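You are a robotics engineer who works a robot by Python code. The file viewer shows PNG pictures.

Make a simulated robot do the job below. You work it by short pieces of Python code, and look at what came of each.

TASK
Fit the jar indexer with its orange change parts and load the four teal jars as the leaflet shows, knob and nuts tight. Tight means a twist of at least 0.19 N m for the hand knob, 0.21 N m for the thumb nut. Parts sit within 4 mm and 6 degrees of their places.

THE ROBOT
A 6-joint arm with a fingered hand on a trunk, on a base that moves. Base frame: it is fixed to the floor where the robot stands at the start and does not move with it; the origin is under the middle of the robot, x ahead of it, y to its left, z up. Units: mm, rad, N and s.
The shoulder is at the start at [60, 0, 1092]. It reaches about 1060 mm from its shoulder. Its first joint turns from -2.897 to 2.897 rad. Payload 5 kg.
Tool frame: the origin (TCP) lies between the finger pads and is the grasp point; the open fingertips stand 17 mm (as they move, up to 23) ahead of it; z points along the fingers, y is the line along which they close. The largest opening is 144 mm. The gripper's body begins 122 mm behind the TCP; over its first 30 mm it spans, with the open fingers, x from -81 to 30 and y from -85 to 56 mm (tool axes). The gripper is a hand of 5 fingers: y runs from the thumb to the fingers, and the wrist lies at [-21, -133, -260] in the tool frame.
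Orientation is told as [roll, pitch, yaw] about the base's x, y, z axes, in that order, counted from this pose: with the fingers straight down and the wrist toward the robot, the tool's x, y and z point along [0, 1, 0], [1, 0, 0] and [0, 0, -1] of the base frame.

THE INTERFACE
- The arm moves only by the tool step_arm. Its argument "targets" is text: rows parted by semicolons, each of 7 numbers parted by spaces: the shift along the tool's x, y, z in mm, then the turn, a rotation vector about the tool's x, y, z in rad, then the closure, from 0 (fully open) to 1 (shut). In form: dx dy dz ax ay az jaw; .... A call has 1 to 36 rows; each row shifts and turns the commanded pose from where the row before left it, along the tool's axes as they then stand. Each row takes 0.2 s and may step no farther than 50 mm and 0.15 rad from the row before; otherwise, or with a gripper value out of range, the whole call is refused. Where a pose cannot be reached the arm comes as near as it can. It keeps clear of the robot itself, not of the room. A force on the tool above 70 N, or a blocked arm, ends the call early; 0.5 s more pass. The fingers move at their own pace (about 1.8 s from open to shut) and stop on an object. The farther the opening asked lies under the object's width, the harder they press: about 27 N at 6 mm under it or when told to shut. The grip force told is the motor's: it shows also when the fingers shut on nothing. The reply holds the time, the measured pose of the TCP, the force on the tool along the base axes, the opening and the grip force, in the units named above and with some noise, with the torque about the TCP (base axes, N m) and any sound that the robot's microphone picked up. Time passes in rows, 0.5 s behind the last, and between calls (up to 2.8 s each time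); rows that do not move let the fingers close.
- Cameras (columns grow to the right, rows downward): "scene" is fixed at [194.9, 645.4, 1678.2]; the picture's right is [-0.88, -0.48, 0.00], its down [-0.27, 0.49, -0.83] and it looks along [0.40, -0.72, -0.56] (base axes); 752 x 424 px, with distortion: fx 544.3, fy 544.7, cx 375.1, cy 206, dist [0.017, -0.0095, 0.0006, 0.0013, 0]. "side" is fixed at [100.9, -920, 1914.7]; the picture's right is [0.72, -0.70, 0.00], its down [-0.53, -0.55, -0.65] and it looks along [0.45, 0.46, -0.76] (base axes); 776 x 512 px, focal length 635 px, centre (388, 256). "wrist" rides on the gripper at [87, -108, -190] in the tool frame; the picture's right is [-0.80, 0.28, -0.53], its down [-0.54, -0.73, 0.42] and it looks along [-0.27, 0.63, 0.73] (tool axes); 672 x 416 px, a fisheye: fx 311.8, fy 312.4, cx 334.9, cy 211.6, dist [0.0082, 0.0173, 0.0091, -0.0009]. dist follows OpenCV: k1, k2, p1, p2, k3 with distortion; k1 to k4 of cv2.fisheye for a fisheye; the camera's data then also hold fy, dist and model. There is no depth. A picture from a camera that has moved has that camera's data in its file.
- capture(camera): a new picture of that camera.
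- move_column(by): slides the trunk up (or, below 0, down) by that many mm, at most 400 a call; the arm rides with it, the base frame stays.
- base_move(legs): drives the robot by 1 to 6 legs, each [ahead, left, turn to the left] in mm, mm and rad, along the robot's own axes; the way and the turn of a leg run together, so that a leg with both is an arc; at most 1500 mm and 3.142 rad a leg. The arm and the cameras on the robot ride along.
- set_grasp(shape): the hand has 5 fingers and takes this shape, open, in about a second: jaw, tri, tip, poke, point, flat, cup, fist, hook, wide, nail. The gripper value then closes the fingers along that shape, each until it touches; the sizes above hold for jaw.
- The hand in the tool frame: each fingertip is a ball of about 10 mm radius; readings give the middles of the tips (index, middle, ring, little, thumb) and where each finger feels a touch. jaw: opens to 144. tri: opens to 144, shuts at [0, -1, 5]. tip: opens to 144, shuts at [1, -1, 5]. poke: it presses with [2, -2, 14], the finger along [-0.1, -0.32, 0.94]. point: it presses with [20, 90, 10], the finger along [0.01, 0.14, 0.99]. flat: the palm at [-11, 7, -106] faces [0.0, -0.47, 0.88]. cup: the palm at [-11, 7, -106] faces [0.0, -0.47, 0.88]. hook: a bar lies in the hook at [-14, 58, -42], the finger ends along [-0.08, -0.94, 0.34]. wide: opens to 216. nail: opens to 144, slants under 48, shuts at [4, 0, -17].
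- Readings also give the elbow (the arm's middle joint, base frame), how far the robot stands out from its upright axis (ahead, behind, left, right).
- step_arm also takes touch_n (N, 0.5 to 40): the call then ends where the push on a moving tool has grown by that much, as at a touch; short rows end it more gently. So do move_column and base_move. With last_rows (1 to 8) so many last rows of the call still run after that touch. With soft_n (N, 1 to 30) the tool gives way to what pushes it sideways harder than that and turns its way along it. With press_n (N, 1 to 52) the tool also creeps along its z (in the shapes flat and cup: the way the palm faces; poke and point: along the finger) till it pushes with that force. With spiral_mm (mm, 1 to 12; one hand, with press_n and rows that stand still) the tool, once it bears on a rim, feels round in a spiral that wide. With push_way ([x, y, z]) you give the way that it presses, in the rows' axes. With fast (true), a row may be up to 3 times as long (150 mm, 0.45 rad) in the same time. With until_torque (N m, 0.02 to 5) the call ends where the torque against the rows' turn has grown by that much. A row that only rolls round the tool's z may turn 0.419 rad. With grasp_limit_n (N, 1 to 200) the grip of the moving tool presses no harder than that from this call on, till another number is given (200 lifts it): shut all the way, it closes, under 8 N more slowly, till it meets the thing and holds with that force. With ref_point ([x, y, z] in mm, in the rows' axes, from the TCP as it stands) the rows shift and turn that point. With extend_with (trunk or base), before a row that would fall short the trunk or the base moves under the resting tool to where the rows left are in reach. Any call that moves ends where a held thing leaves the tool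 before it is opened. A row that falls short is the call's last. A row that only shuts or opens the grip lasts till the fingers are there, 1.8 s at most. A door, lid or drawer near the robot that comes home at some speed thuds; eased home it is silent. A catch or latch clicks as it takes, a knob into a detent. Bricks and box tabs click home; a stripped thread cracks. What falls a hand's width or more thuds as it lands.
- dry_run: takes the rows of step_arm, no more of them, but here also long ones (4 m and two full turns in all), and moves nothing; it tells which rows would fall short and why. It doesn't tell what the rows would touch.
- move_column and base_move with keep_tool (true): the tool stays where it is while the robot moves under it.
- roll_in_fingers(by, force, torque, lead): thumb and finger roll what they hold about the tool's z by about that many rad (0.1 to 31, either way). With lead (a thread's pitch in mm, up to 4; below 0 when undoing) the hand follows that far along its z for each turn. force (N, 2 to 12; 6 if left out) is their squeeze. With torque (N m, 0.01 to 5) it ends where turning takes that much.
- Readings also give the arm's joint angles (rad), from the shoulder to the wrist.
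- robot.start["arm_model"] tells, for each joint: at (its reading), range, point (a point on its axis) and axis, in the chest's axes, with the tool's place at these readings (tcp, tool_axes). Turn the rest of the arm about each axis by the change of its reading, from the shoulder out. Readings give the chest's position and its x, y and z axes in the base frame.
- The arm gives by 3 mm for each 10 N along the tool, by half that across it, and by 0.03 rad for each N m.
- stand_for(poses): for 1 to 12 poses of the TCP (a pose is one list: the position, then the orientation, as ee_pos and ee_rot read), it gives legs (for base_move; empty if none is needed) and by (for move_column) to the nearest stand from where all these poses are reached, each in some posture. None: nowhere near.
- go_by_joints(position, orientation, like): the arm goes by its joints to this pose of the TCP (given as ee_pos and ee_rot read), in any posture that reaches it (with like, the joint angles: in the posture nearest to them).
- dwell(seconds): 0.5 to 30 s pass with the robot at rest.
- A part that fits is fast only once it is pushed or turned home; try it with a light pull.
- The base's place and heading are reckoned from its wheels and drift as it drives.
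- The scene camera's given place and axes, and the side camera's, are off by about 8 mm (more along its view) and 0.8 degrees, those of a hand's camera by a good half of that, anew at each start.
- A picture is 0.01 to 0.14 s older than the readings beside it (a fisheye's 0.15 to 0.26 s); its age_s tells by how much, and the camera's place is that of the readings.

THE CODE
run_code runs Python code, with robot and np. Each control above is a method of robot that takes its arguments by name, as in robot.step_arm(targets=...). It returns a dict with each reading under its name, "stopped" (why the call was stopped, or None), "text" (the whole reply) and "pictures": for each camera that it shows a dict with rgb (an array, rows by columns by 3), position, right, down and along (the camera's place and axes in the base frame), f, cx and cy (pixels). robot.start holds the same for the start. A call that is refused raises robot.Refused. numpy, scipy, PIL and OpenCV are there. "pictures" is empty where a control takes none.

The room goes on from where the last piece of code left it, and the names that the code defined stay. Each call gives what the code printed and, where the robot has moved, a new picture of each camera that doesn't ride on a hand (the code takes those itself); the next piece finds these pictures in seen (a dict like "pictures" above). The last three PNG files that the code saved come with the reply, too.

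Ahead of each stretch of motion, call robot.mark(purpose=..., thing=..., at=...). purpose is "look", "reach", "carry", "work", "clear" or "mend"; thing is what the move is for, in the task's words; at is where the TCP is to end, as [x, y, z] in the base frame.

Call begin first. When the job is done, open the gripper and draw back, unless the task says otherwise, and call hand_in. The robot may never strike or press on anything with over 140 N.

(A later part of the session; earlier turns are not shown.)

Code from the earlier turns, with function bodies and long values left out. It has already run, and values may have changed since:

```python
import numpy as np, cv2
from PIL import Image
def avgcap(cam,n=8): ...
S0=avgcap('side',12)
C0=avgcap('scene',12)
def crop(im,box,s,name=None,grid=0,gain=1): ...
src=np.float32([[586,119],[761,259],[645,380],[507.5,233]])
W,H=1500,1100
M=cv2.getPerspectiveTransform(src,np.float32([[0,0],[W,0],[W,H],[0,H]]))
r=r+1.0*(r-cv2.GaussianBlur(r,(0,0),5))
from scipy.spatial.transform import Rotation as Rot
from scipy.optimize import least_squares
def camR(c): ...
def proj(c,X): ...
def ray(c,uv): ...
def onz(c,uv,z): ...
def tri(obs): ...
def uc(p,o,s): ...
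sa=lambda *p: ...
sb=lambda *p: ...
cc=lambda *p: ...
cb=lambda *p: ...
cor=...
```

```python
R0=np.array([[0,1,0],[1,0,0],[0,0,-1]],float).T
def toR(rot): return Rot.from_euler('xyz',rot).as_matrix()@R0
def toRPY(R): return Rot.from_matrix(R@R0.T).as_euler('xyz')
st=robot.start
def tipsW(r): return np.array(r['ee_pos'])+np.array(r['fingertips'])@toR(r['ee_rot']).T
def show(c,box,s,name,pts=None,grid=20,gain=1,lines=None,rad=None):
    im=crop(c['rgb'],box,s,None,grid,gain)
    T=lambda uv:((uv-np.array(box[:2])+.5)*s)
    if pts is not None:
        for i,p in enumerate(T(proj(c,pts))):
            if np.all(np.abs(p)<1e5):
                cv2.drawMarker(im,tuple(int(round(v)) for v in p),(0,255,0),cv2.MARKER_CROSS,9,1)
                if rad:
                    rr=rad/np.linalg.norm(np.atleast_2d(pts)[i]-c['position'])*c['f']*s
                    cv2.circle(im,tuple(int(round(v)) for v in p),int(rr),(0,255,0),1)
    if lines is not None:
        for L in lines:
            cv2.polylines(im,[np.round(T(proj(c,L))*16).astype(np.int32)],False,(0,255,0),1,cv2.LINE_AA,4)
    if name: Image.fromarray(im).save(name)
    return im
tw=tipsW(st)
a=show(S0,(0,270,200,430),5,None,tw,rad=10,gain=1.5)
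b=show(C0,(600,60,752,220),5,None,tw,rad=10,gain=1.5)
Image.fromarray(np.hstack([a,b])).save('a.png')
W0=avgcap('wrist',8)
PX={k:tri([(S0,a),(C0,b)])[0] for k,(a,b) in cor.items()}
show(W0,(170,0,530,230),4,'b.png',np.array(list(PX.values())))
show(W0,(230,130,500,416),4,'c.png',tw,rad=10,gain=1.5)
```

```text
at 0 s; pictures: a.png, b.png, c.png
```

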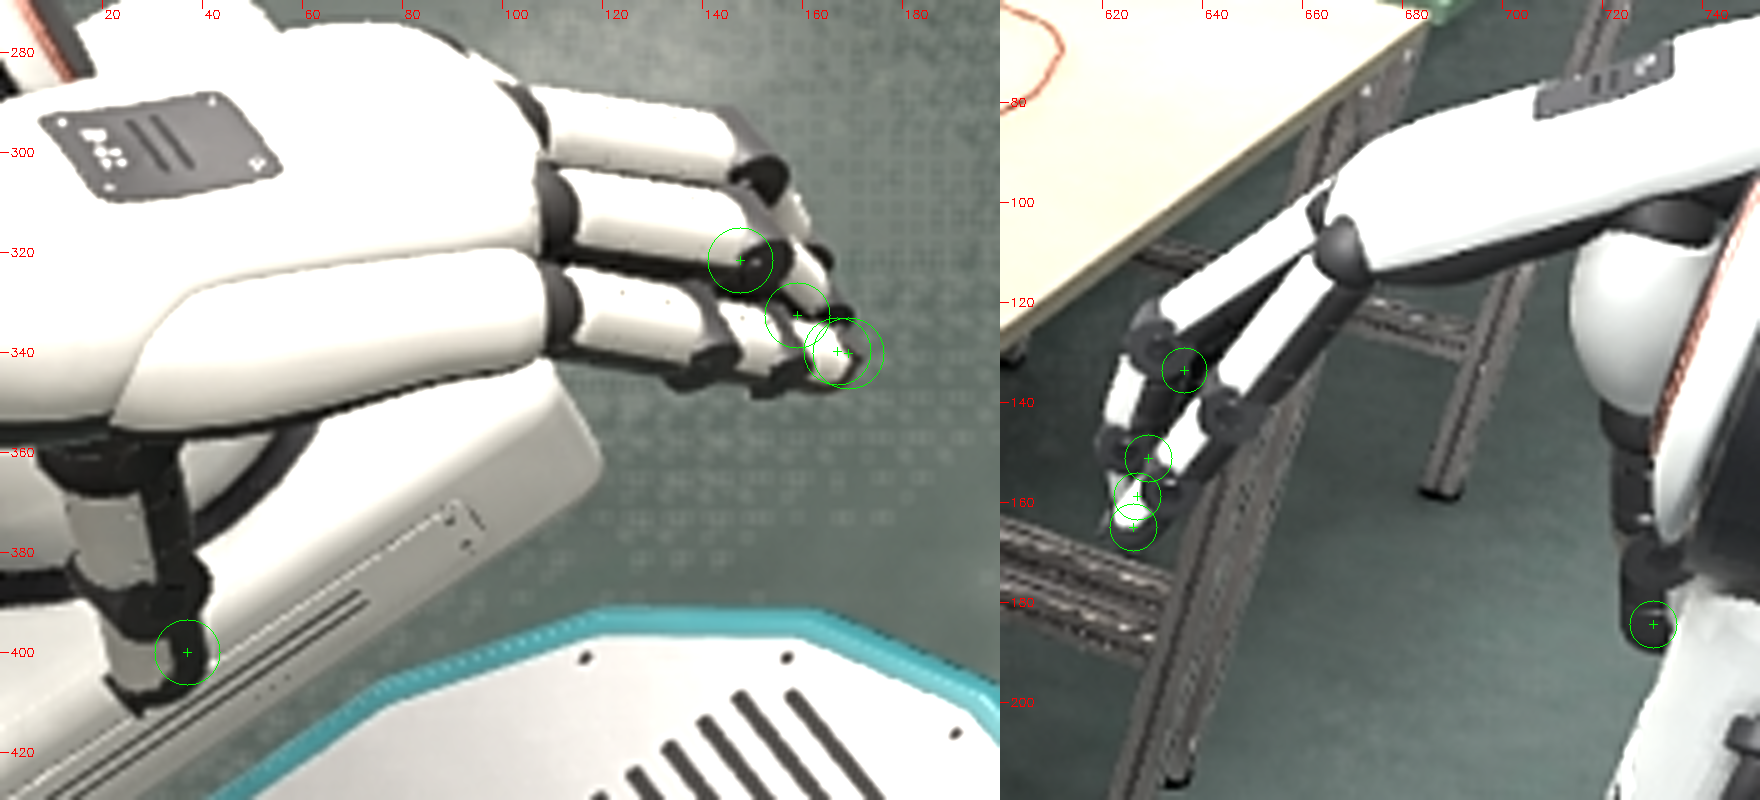

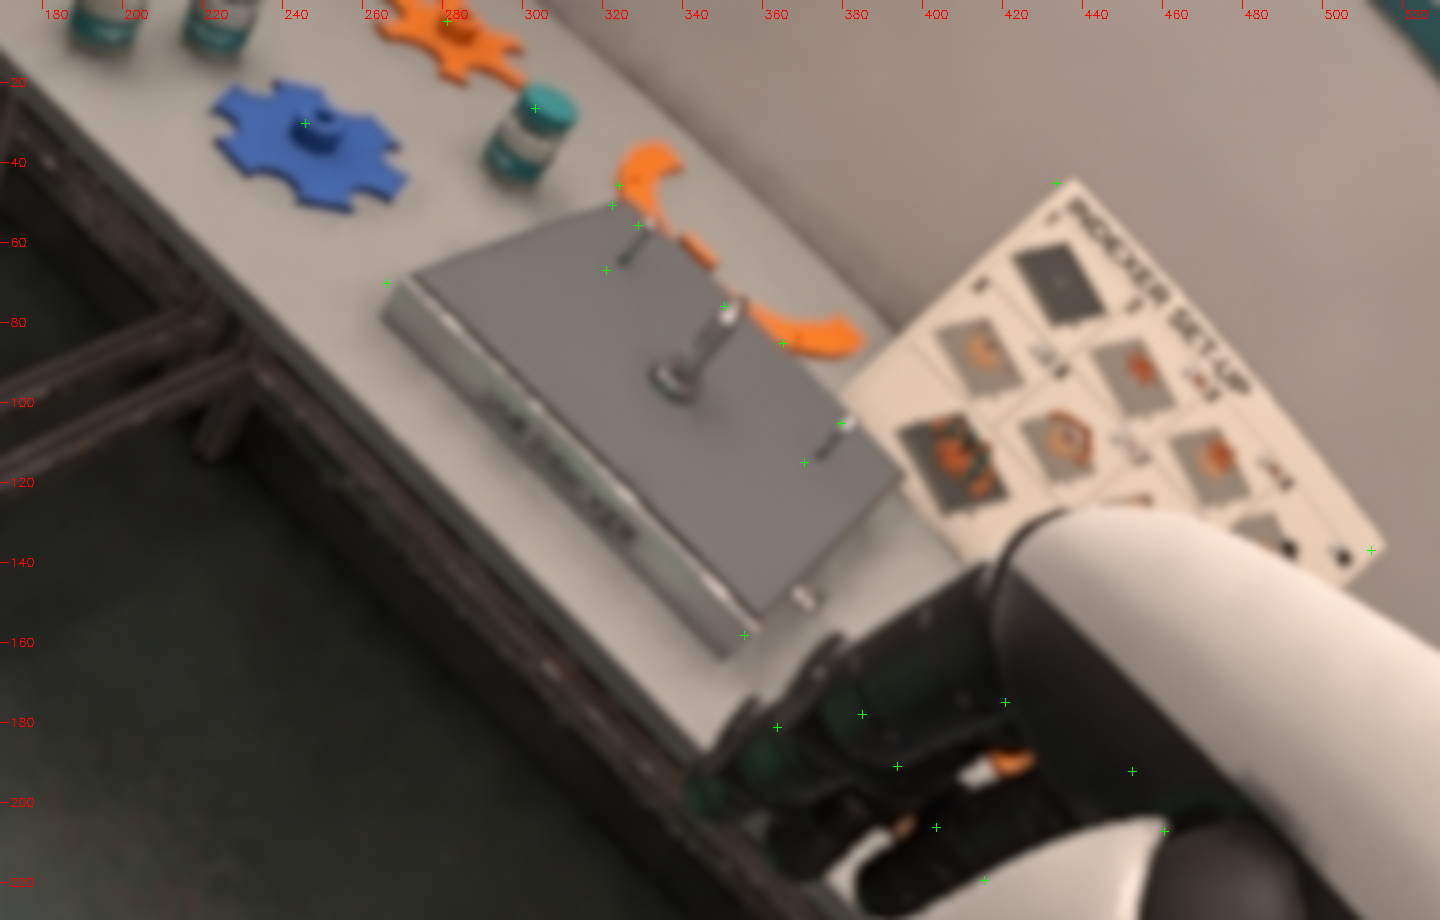

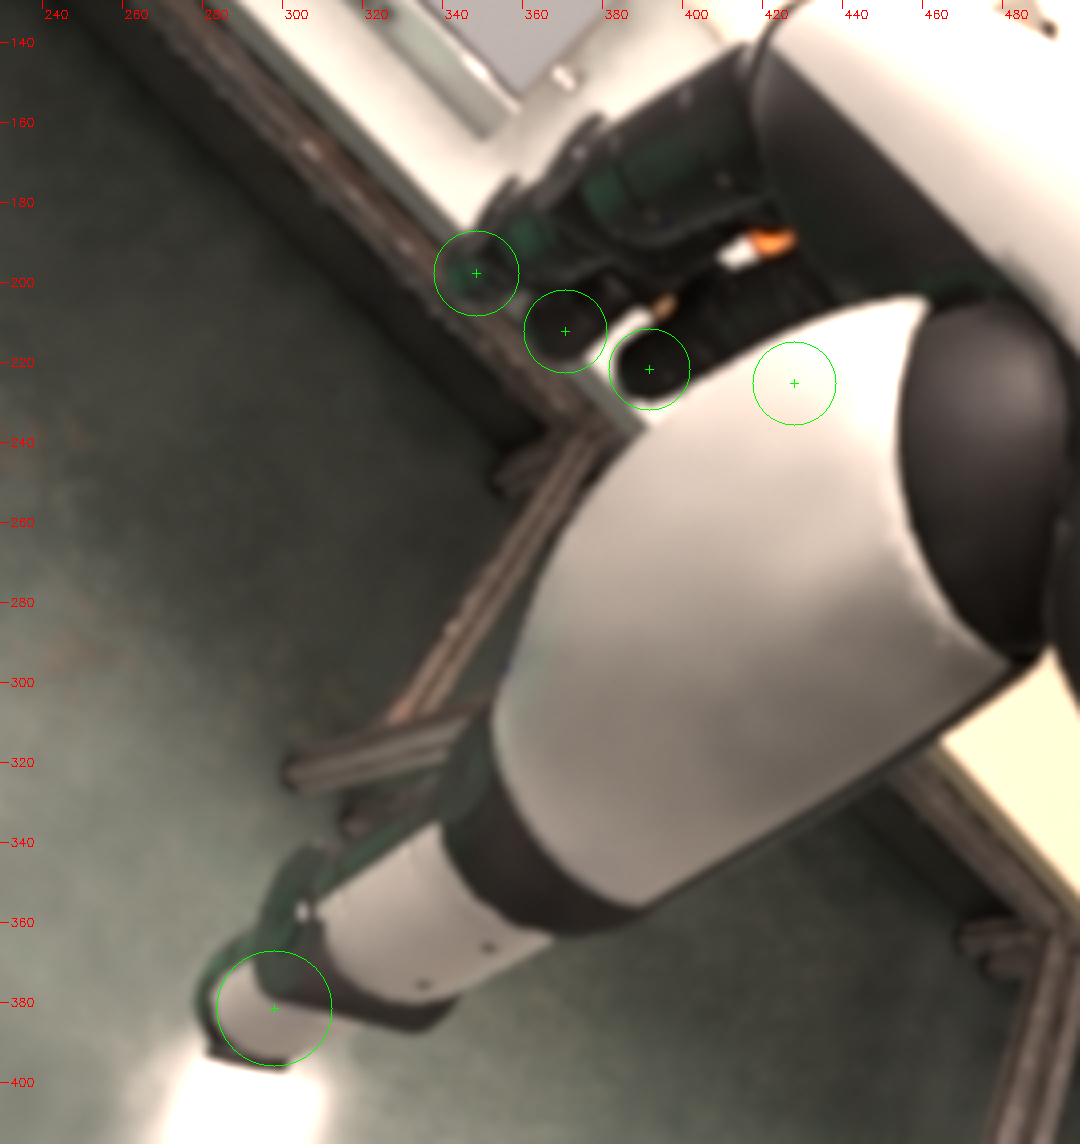

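```python
wc=lambda *p:uc(p,(170,0),4)
wobs={'shaft':wc(738,299),'studL':wc(652,222),'studLb':wc(622,263),'studR':wc(852,419),'studRb':wc(819,458),'wB':wc(325,115),'jM':wc(550,105),'g1':wc(637,180),'g2':wc(799,338),'bFL':wc(404,276),'bFR':wc(760,631),'leafTL':wc(1074,177),'leafTR':wc(1388,545)}
def adj(c,p):
    d=dict(c); R=camR(c)@Rot.from_rotvec(p[3:6]).as_matrix().T
    d['position']=c['position']+p[:3]; d['right'],d['down'],d['along']=R; return d
names=list(cor)
levels=[['studL','studR'],['studLb','studRb'],['wR','wL','wB'],['g1','g2'],['sp1','sp2'],['n1','n2'],['jR','jM','jL1','jL2'],['bFL','bFR','bBL'],['brd1','brd2'],['leafTL','leafTR']]
tipobs=[(0,4,uc((174,655),(0,270),5),1.5),(1,4,uc((647,622),(600,60),5),1.0),(1,0,uc((128,527),(600,60),5),1.0),(2,0,uc((472,275),(230,130),4),1.0),(2,2,uc((648,368),(230,130),4),1.0),(2,4,uc((265,1005),(230,130),4),2.0)]
def res(x):
    cs=[adj(S0,x[0:6]),adj(C0,x[6:12]),adj(W0,x[12:18])]; X=dict(zip(names,x[18:].reshape(-1,3))); r=[]
    for k in names:
        sg=0.35 if k[:2] not in('bF','bB','br','le') else 0.8
        r+=list((proj(cs[0],X[k])[0]-cor[k][0])/sg)+list((proj(cs[1],X[k])[0]-cor[k][1])/sg)
        if k in wobs: r+=list((proj(cs[2],X[k])[0]-wobs[k])/(sg*1.5))
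    for L in levels:
        z=np.array([X[k][2] for k in L]); r+=list((z-z.mean())/0.3)
    for a,b in(('studL','studLb'),('studR','studRb')): r+=list((X[a][:2]-X[b][:2])/0.3)
    for ci,ti,uv,sg in tipobs: r+=list((proj(cs[ci],tw[ti])[0]-uv)/sg)
    for i,(sp,sr) in enumerate([(6,.009),(6,.009),(3,.005)]): r+=list(x[6*i:6*i+3]/sp)+list(x[6*i+3:6*i+6]/sr)
    return np.array(r)
x0=np.r_[np.zeros(18),np.array([PX[k] for k in names]).ravel()]
sol=least_squares(res,x0,x_scale='jac',loss='soft_l1')
print(sol.cost, sol.x[:18].reshape(3,6).round(4))
cov=np.linalg.inv(sol.jac.T@sol.jac); print(np.sqrt(np.diag(cov))[:24].round(3))
PX=dict(zip(names,sol.x[18:].reshape(-1,3)))
for k in names: print(k,PX[k].round(1))
pS,pC,pW=sol.x[0:6],sol.x[6:12],sol.x[12:18]
S1,C1=adj(S0,pS),adj(C0,pC)
def ortho(c,z,x0,x1,y0,y1,s):
    # picture up = +x, left = +y
    xs=np.arange(x1,x0,-1/s); ys=np.arange(y1,y0,-1/s)
    Xg,Yg=np.meshgrid(xs,ys,indexing='ij')
    uv=proj(c,np.stack([Xg.ravel(),Yg.ravel(),np.full(Xg.size,z)],1)).reshape(*Xg.shape,2).astype(np.float32)
    return cv2.remap(np.asarray(c['rgb'],np.float32),uv[...,0],uv[...,1],cv2.INTER_CUBIC)
def osave(im,x0,x1,y0,y1,s,name,g=100,gain=1):
    im=np.clip(im*gain,0,255).astype(np.uint8).copy()
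    for x in np.arange(np.ceil(x0/g)*g,x1,g):
        Y=int((x1-x)*s); cv2.line(im,(0,Y),(12,Y),(255,0,0),1); cv2.putText(im,'%d'%x,(14,Y+4),0,0.4,(255,0,0),1)
    for y in np.arange(np.ceil(y0/g)*g,y1,g):
        X=int((y1-y)*s); cv2.line(im,(X,0),(X,12),(255,0,0),1); cv2.putText(im,'%d'%y,(X+2,22),0,0.4,(255,0,0),1)
    if name: Image.fromarray(im).save(name)
    return im
b=(400,1400,-1000,400,1.0)
osave(ortho(S1,PX['g1'][2],*b),*b,'a.png'); osave(ortho(C1,PX['g1'][2],*b),*b,'b.png')
```

```text
15.426598594475742 [[ 1.0614e+00  3.3552e+00 -2.0900e+00 -2.4000e-03 -1.0000e-03 -3.0000e-03]
 [-1.1122e+00  4.2439e+00  1.1795e+00 -2.2000e-03 -1.3600e-02 -7.0000e-03]
 [ 4.5640e-01 -7.2460e-01  1.6552e+00 -5.0000e-04  5.2000e-03  2.5000e-03]]
[3.362e+00 4.014e+00 4.485e+00 3.000e-03 3.000e-03 4.000e-03 4.049e+00
 4.978e+00 3.945e+00 3.000e-03 3.000e-03 4.000e-03 1.328e+00 1.324e+00
 1.823e+00 3.000e-03 3.000e-03 4.000e-03 3.806e+00 2.713e+00 2.924e+00
 4.318e+00 2.942e+00 3.174e+00]
shaft [ 779.6 -296.8  992.7]
studL [ 876.8 -215.5  953.7]
studR [ 823.8 -418.9  953.8]
studLb [ 876.8 -215.6  907.6]
studRb [ 823.8 -419.   907.6]
wR [ 763.5 -649.2  892.8]
wL [1123.5   53.5  892.8]
wB [829.7  31.8 892.8]
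g1 [1088.  -171.3  870.9]
g2 [1031.8 -374.1  870.9]
sp1 [ 639.  -526.5  894.9]
sp2 [ 617.1 -561.8  894.9]
n1 [ 604.2 -610.1  884.4]
n2 [ 591.5 -658.6  884.3]
jR [ 577.  -770.6  943. ]
jM [963.3 -88.8 943. ]
jL1 [794.  214.8 943. ]
jL2 [871.8 160.3 943. ]
knob [ 776.1 -844.7  891.3]
bFL [ 702.  -110.1  902.7]
bFR [ 619.4 -425.6  902.7]
bBL [ 982.  -183.5  902.7]
brd1 [ 607.4 -482.6  867.9]
brd2 [ 556.9 -674.9  868. ]
leaf [ 854.3 -829.3  866.7]
leafTL [1102.7 -460.8 1128.6]
leafTR [ 997.2 -867.5 1128.6]
at 0 s; pictures: a.png, b.png
```

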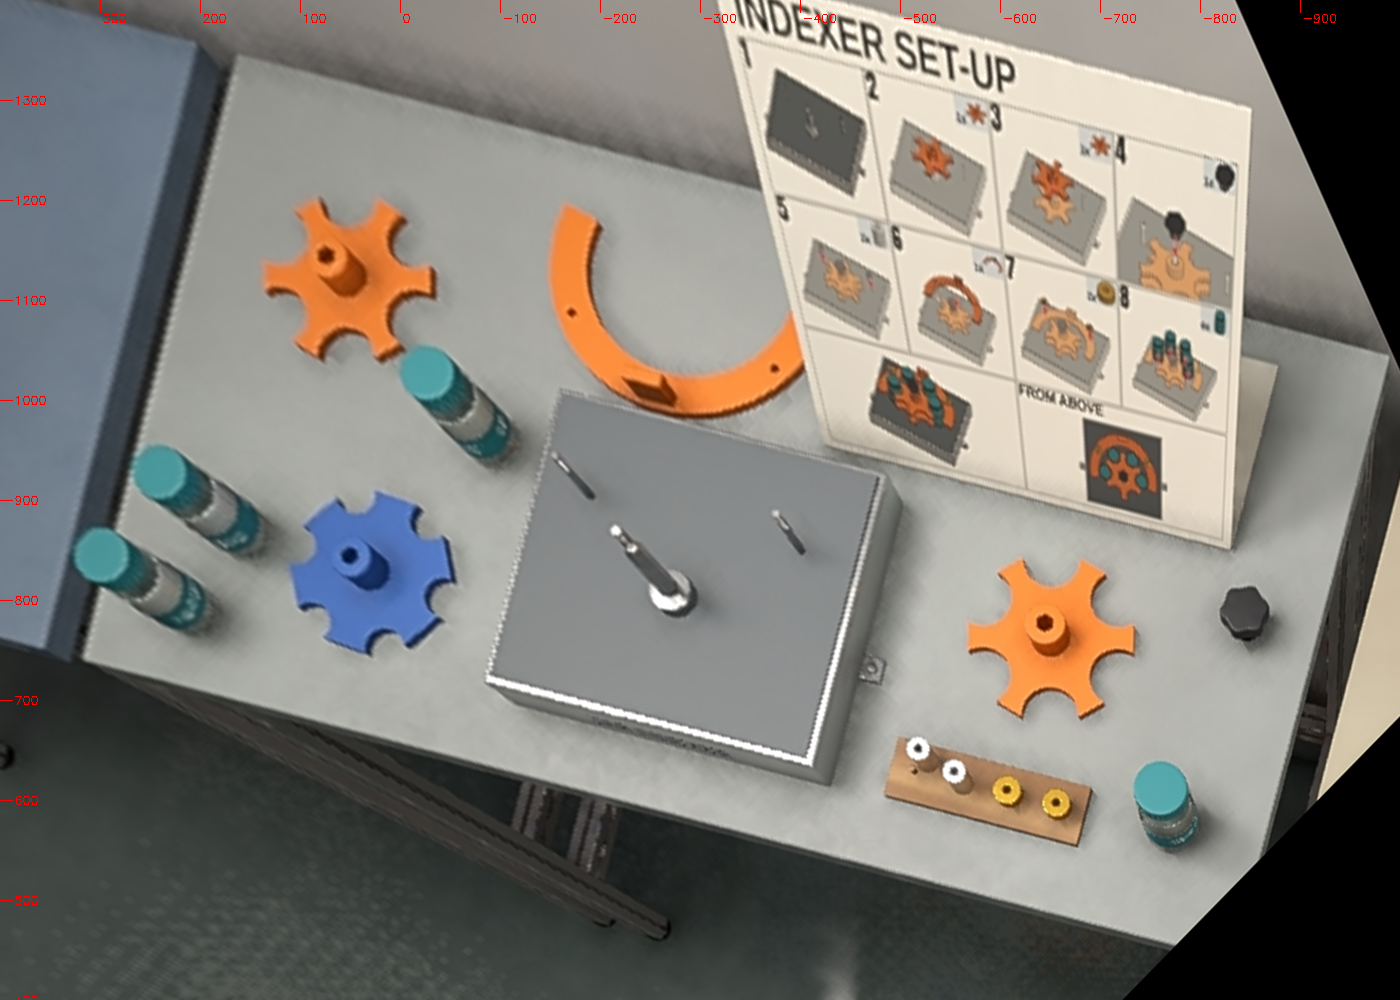

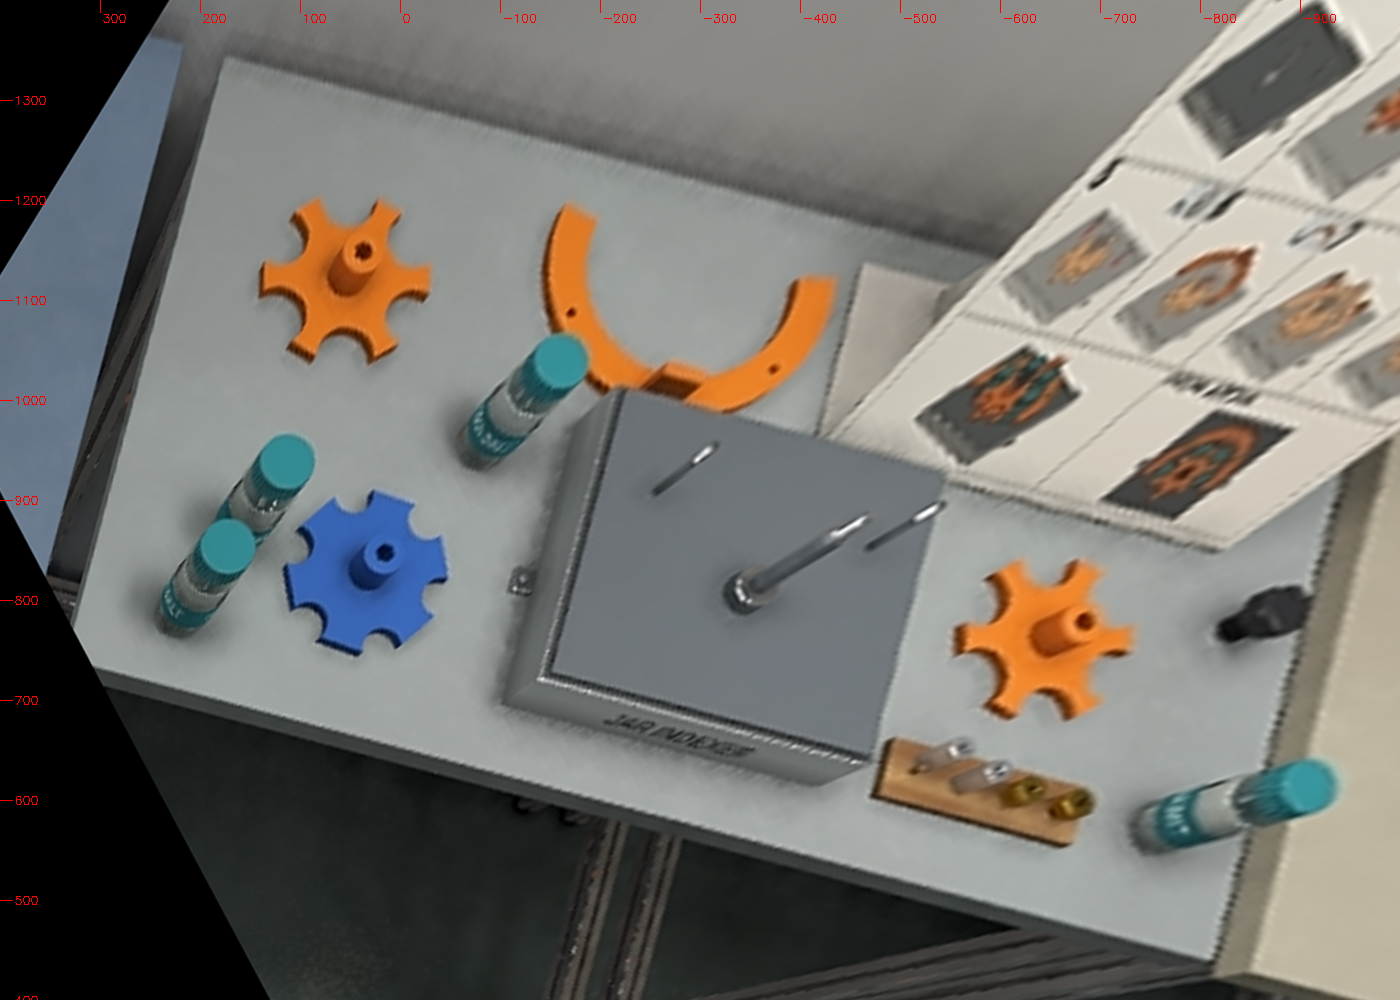

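```python
a=crop(S0['rgb'],(425,325,505,425),10,None,10); b=crop(C0['rgb'],(425,140,495,240),10,None,10)
Image.fromarray(np.hstack([a,b])).save('a.png')
a=crop(S0['rgb'],(395,195,430,250),16,None,5); b=crop(C0['rgb'],(335,175,370,230),16,None,5); c=crop(C0['rgb'],(425,115,460,170),16,None,5,gain=1.6)
Image.fromarray(np.hstack([a,b,c])).save('b.png')
a=crop(S0['rgb'],(445,165,485,205),16,None,5); b=crop(C0['rgb'],(255,190,305,230),16,None,5)
Image.fromarray(np.hstack([a,b])).save('c.png')
```

```text
at 0 s; pictures: a.png, b.png, c.png
```

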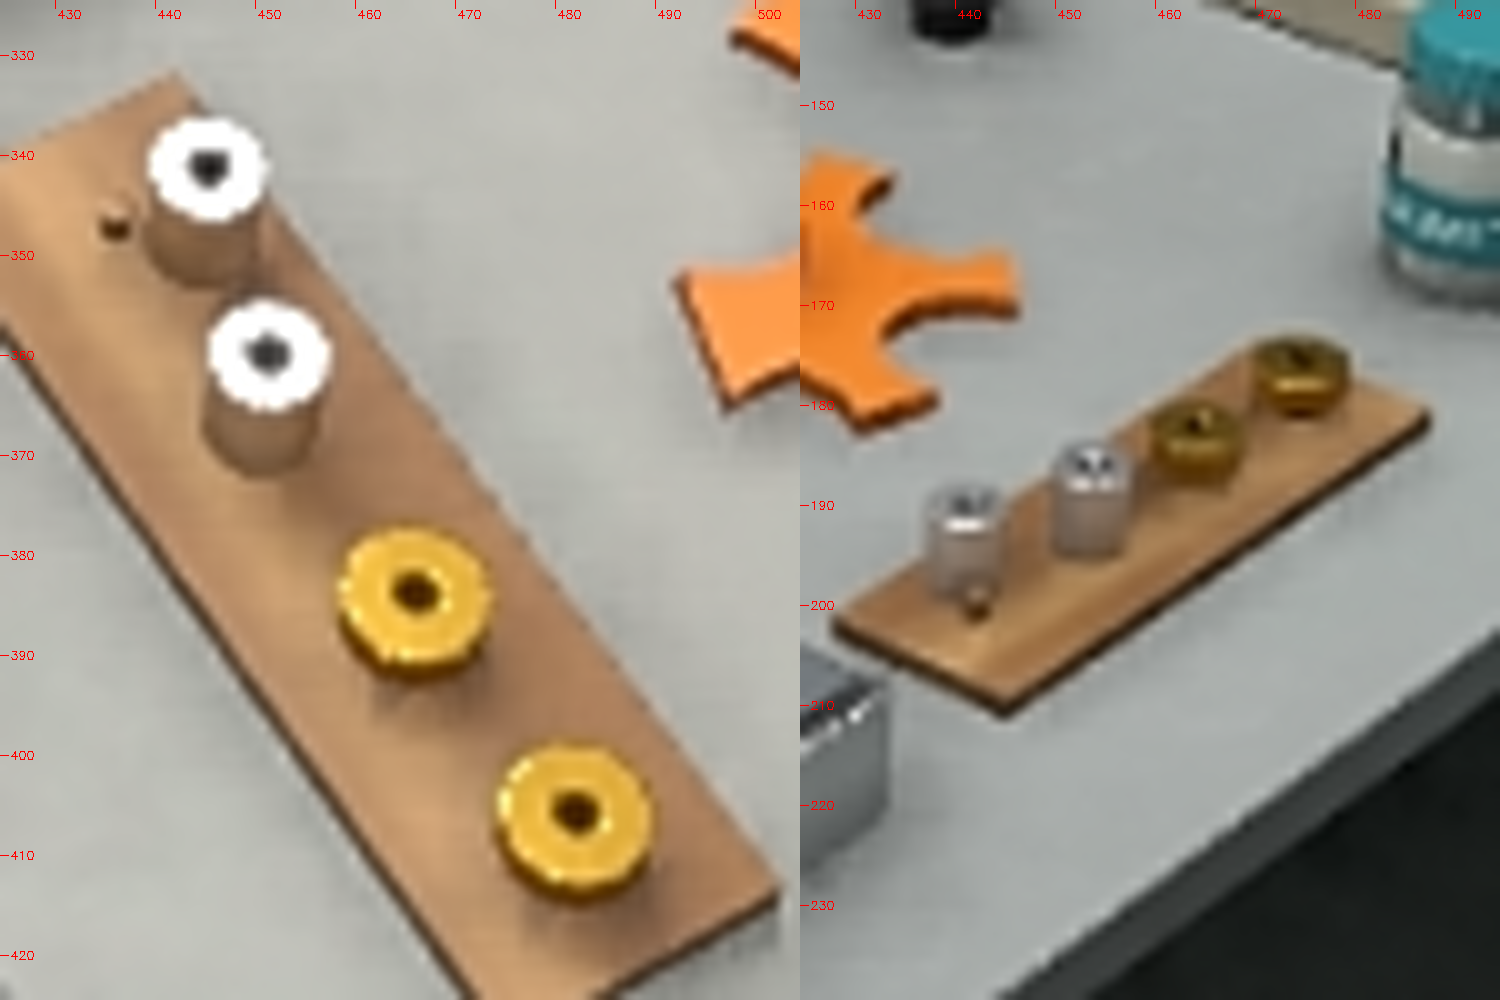

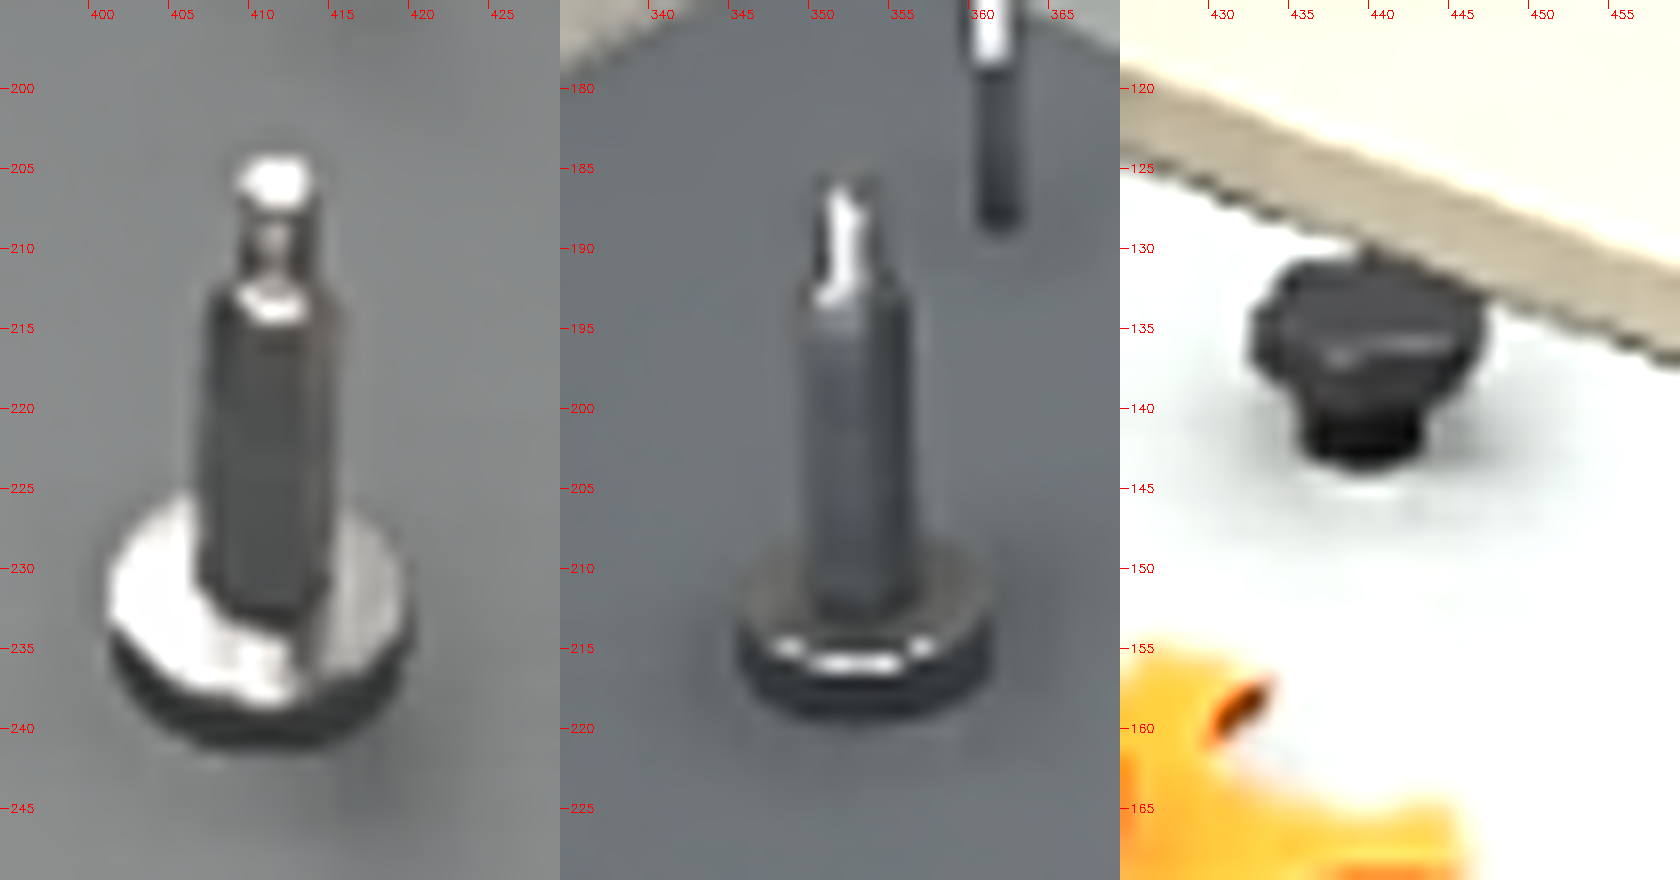

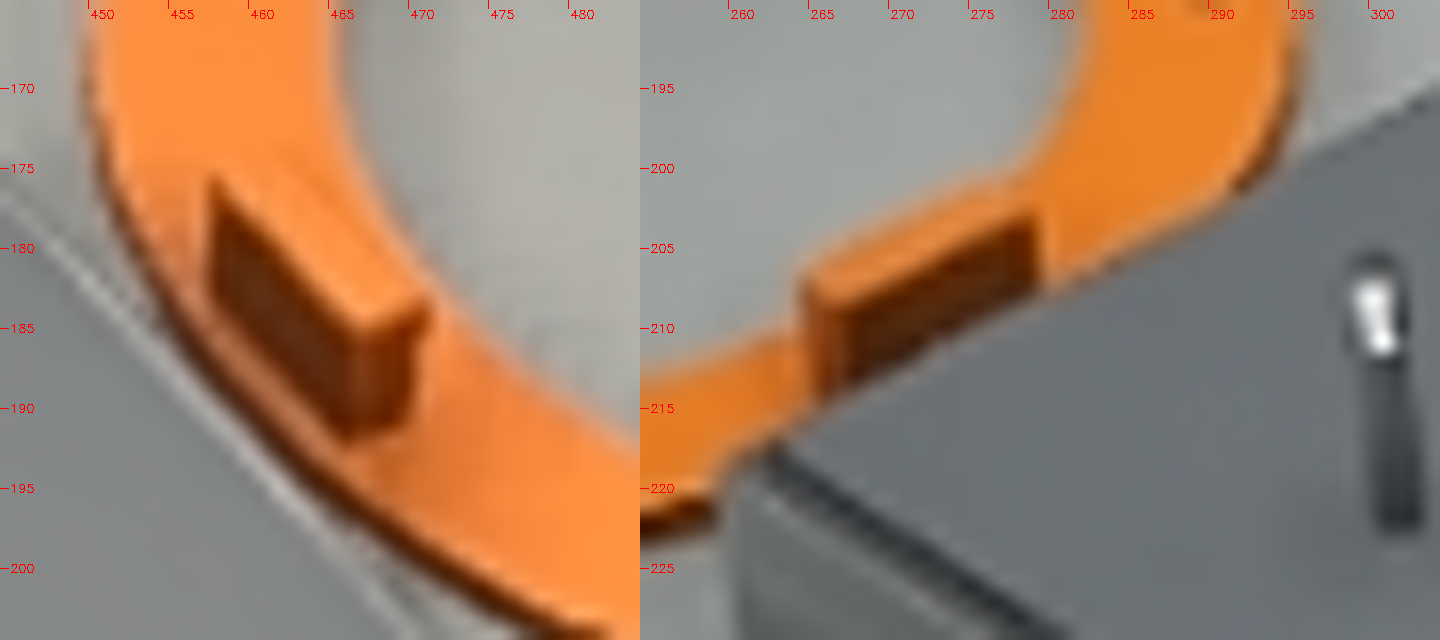

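```python
import time
from scipy.ndimage import gaussian_filter
def circ(r,n=40,c=(0,0),a0=0): 
    a=a0+np.arange(n)*2*np.pi/n; return np.stack([c[0]+r*np.cos(a),c[1]+r*np.sin(a)],1)
def wheel_poly(Ro,Rp,rp):
    # arms along angle 0, pockets at 30 deg
    half=np.arccos((Ro**2+Rp**2-rp**2)/(2*Ro*Rp)); P=[]
    b=np.arctan2(Ro*np.sin(half),Ro*np.cos(half)-Rp)
    for k in range(6):
        a=k*np.pi/3; w=np.pi/6-half
        for t in np.linspace(-w,w,4)[1:-1]: P.append([Ro*np.cos(a+t),Ro*np.sin(a+t)])
        ap=a+np.pi/6; c=Rp*np.array([np.cos(ap),np.sin(ap)])
        for t in np.linspace(-b,-(2*np.pi-b),18): P.append(c+rp*np.array([np.cos(ap+t),np.sin(ap+t)]))
    return np.array(P)
def T_of(p,R=None,yaw=0):
    T=np.eye(4); T[:3,3]=p; T[:3,:3]=R if R is not None else Rot.from_euler('z',yaw).as_matrix(); return T
def xf(T,P,z=None):
    P=np.atleast_2d(P)
    if z is not None: P=np.c_[P,np.full(len(P),z)]
    return P@T[:3,:3].T+T[:3,3]
def render(c,box,prisms,ncl,ss=5):
    x0,y0,x1,y1=box; im=np.zeros(((y1-y0)*ss,(x1-x0)*ss),np.uint8)
    f=lambda X:np.round((((proj(c,X)-[x0,y0])+.5)*ss-.5)*16).astype(np.int32)
    for T,P,z0,z1,cs,ct in prisms:
        t=f(xf(T,P,z1))
        if cs is not None:
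            b=f(xf(T,P,z0)); n=len(P)
            for i in range(n):
                j=(i+1)%n; cv2.fillConvexPoly(im,np.array([b[i],b[j],t[j],t[i]]),cs,8,4)
        cv2.fillPoly(im,[t],ct,8,4)
    return np.stack([cv2.resize((im==k).astype(np.float32),(x1-x0,y1-y0),interpolation=cv2.INTER_AREA) for k in range(ncl)],-1)
def bbox(c,prisms,m=5):
    uv=np.vstack([proj(c,xf(T,P,z)) for T,P,z0,z1,_,_ in prisms for z in(z0,z1)]); H,W=c['rgb'].shape[:2]
    return (int(max(0,uv[:,0].min()-m)),int(max(0,uv[:,1].min()-m)),int(min(W,uv[:,0].max()+m+1)),int(min(H,uv[:,1].max()+m+1)))
def fitmodel(cams,model,p0,steps,ncl,iters=8,sig=0.7,masks=None,band=3,rob=12,prior=None,verbose=False):
    p=np.array(p0,float); steps=np.array(steps,float); free=np.nonzero(steps)[0]
    for it in range(iters):
        JJ=[];rr=[]
        for ci,c in enumerate(cams):
            box=bbox(c,model(p)); x0,y0,x1,y1=box; I=np.asarray(c['rgb'][y0:y1,x0:x1],np.float32)
            s=sig[ci] if np.ndim(sig) else sig
            rd=lambda q:cv2.GaussianBlur(render(c,box,model(q),ncl),(0,0),s)
            A=rd(p); edge=(A.max(-1)<0.9).astype(np.uint8); m=cv2.dilate(edge,np.ones((band*2-1,band*2-1),np.uint8))>0
            if masks is not None and masks[ci] is not None: m&=masks[ci][y0:y1,x0:x1]
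            yy,xx=np.nonzero(m); X=(xx-xx.mean())/max(xx.std(),1); Y=(yy-yy.mean())/max(yy.std(),1)
            B=np.stack([np.ones_like(X),X,Y],1); D=lambda A:(A[m][:,:,None]*B[:,None,:]).reshape(len(X),-1)
            D0=D(A); w=np.ones(len(X)); reg=np.tile([1e-3,3,3],ncl)
            for k in range(4):
                co=np.linalg.solve((D0*w[:,None]).T@D0+np.diag(reg),(D0*w[:,None]).T@I[m]); r=I[m]-D0@co
                w=1/(1+(np.linalg.norm(r,axis=1)/(rob*(2.5 if it<2 else 1.7)))**2)
            J=[]
            for k in free:
                d=np.zeros(len(p)); d[k]=steps[k]
                J.append((((D(rd(p+d))-D(rd(p-d)))@co)/2*np.sqrt(w)[:,None]).ravel())
            JJ.append(np.array(J).T); rr.append((r*np.sqrt(w)[:,None]).ravel())
        J=np.vstack(JJ); r=np.concatenate(rr); H=J.T@J
        dp=np.linalg.solve(H+1e-3*np.diag(np.diag(H))+1e-6*np.eye(len(free)),J.T@r); dp=np.clip(dp*1.3,-4,4)
        p[free]+=dp*steps[free]
        if verbose: print(it,np.sqrt((r**2).mean()).round(2),p.round(2))
        if np.abs(dp).max()<0.04: break
    return p
def lines_of(prisms):
    L=[]
    for T,P,z0,z1,cs,ct in prisms:
        Q=np.vstack([P,P[:1]]); L.append(xf(T,Q,z1))
        if cs is not None: L.append(xf(T,Q,z0))
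    return L
def wheel_pr(T,Ro=85,Rp=80,rp=28,th=8,rh=19,hh=30,rb=8.5):
    return [(T,wheel_poly(Ro,Rp,rp),0,th,1,2),(T,circ(rh),th,hh,3,4),(T,circ(rb,6,a0=np.pi/6),hh,hh,None,5)]
def m_wheel(p): return wheel_pr(T_of(p[:3],yaw=np.radians(p[3])),*p[4:])
t=time.time()
stp=[.5,.5,.5,.5,.5,.5,.5,.5,.5,.5,.4]
wR=fitmodel([S1,C1],m_wheel,[763.5,-649.2,863,29,85,80,28,8,19,30,8.5],stp,6,iters=14); print(wR.round(2),time.time()-t)
wL=fitmodel([S1,C1],m_wheel,[1123.5,53.5,863,28,85,80,28,8,19,30,8.5],stp,6,iters=14); print(wL.round(2))
def ov(c,pr,s,m=8,gain=1): return show(c,bbox(c,pr,m),s,None,lines=lines_of(pr),grid=0,gain=gain)
def hcat(L,name):
    h=max(a.shape[0] for a in L); Image.fromarray(np.hstack([np.pad(a,((0,h-a.shape[0]),(0,4),(0,0))) for a in L])).save(name)
hcat([ov(S1,m_wheel(wR),8),ov(C1,m_wheel(wR),8)],'a.png'); hcat([ov(S1,m_wheel(wL),8),ov(C1,m_wheel(wL),8)],'b.png')
```

```text
[ 764.2  -650.05  862.69   29.2    83.1    78.29   28.43    6.12   20.22
   28.6     8.64] 5.00730562210083
[1123.2    53.37  863.89   28.74   83.35   78.46   28.48    6.3    20.8
   28.78    8.66]
at 0 s; pictures: a.png, b.png
```

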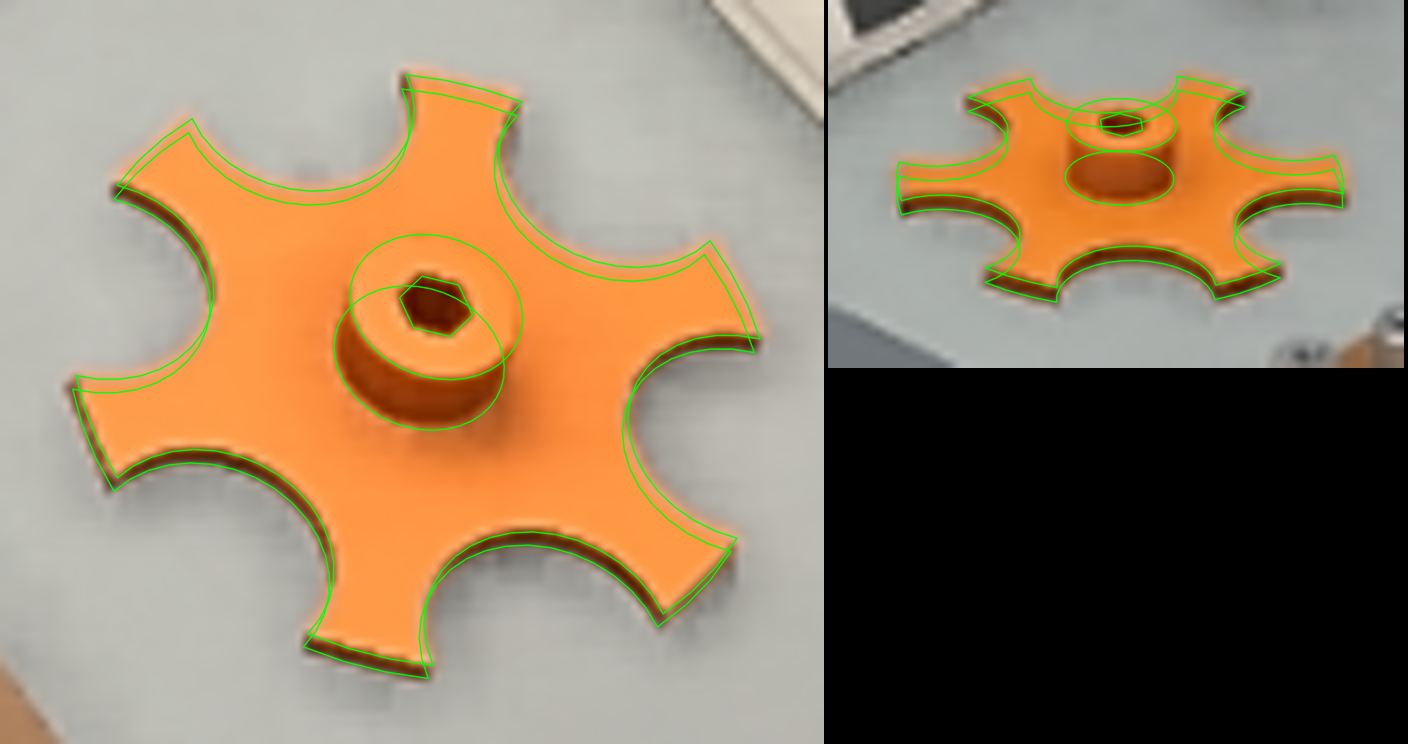

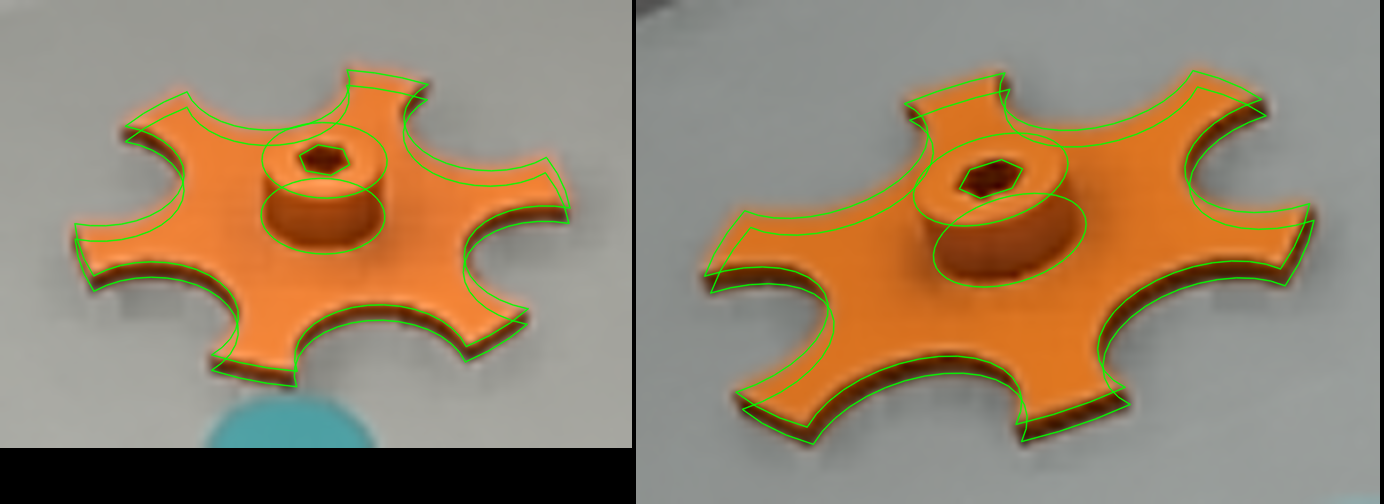

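```python
def arc_poly(ri,ro,a,n=40):
    t=np.linspace(-a,a,n); return np.vstack([np.c_[ro*np.cos(t),ro*np.sin(t)],np.c_[ri*np.cos(t),ri*np.sin(t)][::-1]])
def guide_pr(T,ri=109,ro=147,a=100,th=6,Rh=128,ah=55,rh=4,Rt=128,tw=10,tl=40,tz=28):
    L=[(T,arc_poly(ri,ro,np.radians(a)),0,th,1,2)]
    for s in(1,-1): L.append((T,circ(rh,12,(Rh*np.cos(np.radians(ah)),s*Rh*np.sin(np.radians(ah)))),th,th,None,5))
    L.append((T,np.array([[Rt-tw/2,-tl/2],[Rt+tw/2,-tl/2],[Rt+tw/2,tl/2],[Rt-tw/2,tl/2]]),th,tz,3,4)); return L
m_guide=lambda p:guide_pr(T_of(p[:3],yaw=np.radians(p[3])),*p[4:])
def polymask(c,polys):
    m=np.ones(c['rgb'].shape[:2],np.uint8)
    for P in polys: cv2.fillPoly(m,[np.array(P,np.int32)],0)
    return m>0
mS=polymask(S1,[[(586,112),(503,233),(645,380),(761,259)],[(436,164),(523,256),(400,320),(326,210)]])
mC=polymask(C1,[[(258,217),(353,168),(435,208),(340,290)],[(225,219),(252,219),(256,262),(225,262)]])
g=fitmodel([S1,C1],m_guide,[1130.6,-292.3,864,164.5,109,147,100,6,128,55,4,128,10,40,28],[.5,.5,.5,.2,.5,.5,.3,.5,.5,.3,.4,.5,.5,.5,.5],6,iters=14,masks=[mS,mC]); print(g.round(2))
hcat([ov(S1,m_guide(g),7),ov(C1,m_guide(g),7)],'a.png')
def m_cyl(p): 
    T=T_of([p[0],p[1],0]); return [(T,circ(p[4]),p[2],p[3],1,2),(T,circ(p[5],16),p[3],p[3],None,3)]
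FIT={}
for k,(z0,r) in {'sp1':(868,10),'sp2':(868,10),'n1':(875,14),'n2':(875,14)}.items():
    FIT[k]=fitmodel([S1,C1],m_cyl,[*PX[k][:2],z0,PX[k][2],r,3.5],[.4]*6,4,iters=12,rob=20); print(k,FIT[k].round(2))
pr=sum([m_cyl(FIT[k]) for k in('sp1','sp2','n1','n2')],[])
hcat([ov(S1,pr,9),ov(C1,pr,9)],'b.png')
def m_jar(p):
    T=T_of([p[0],p[1],0]); return [(T,circ(p[5]),864,p[2],1,1),(T,circ(p[4]),p[2],p[3],2,3)]
ims=[]
for k in('jR','jM','jL1','jL2'):
    FIT[k]=fitmodel([S1,C1],m_jar,[*PX[k][:2],928,943,25,26],[.4]*6,4,iters=10,rob=15); print(k,FIT[k].round(2))
    ims+=[ov(S1,m_jar(FIT[k]),5),ov(C1,m_jar(FIT[k]),5)]
hcat(ims,'c.png')
```

```text
[1130.8  -292.45  863.53  164.46  106.73  143.33  101.86    6.47  127.74
   55.25    2.94  132.7    11.68   38.72   31.34]
sp1 [ 639.34 -526.96  866.42  894.87   11.1     3.74]
sp2 [ 617.66 -561.61  867.68  893.67   11.12    3.93]
n1 [ 604.72 -610.31  871.98  883.41   13.55    3.89]
n2 [ 592.2  -658.81  872.41  883.02   13.61    3.84]
jR [ 577.1  -770.7   930.21  942.54   24.67   27.18]
jM [963.63 -88.16 929.13 942.9   24.56  26.67]
jL1 [794.06 215.5  928.56 943.56  24.53  27.17]
jL2 [871.61 161.05 929.79 943.64  24.84  25.77]
at 0 s; pictures: a.png, b.png, c.png
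```

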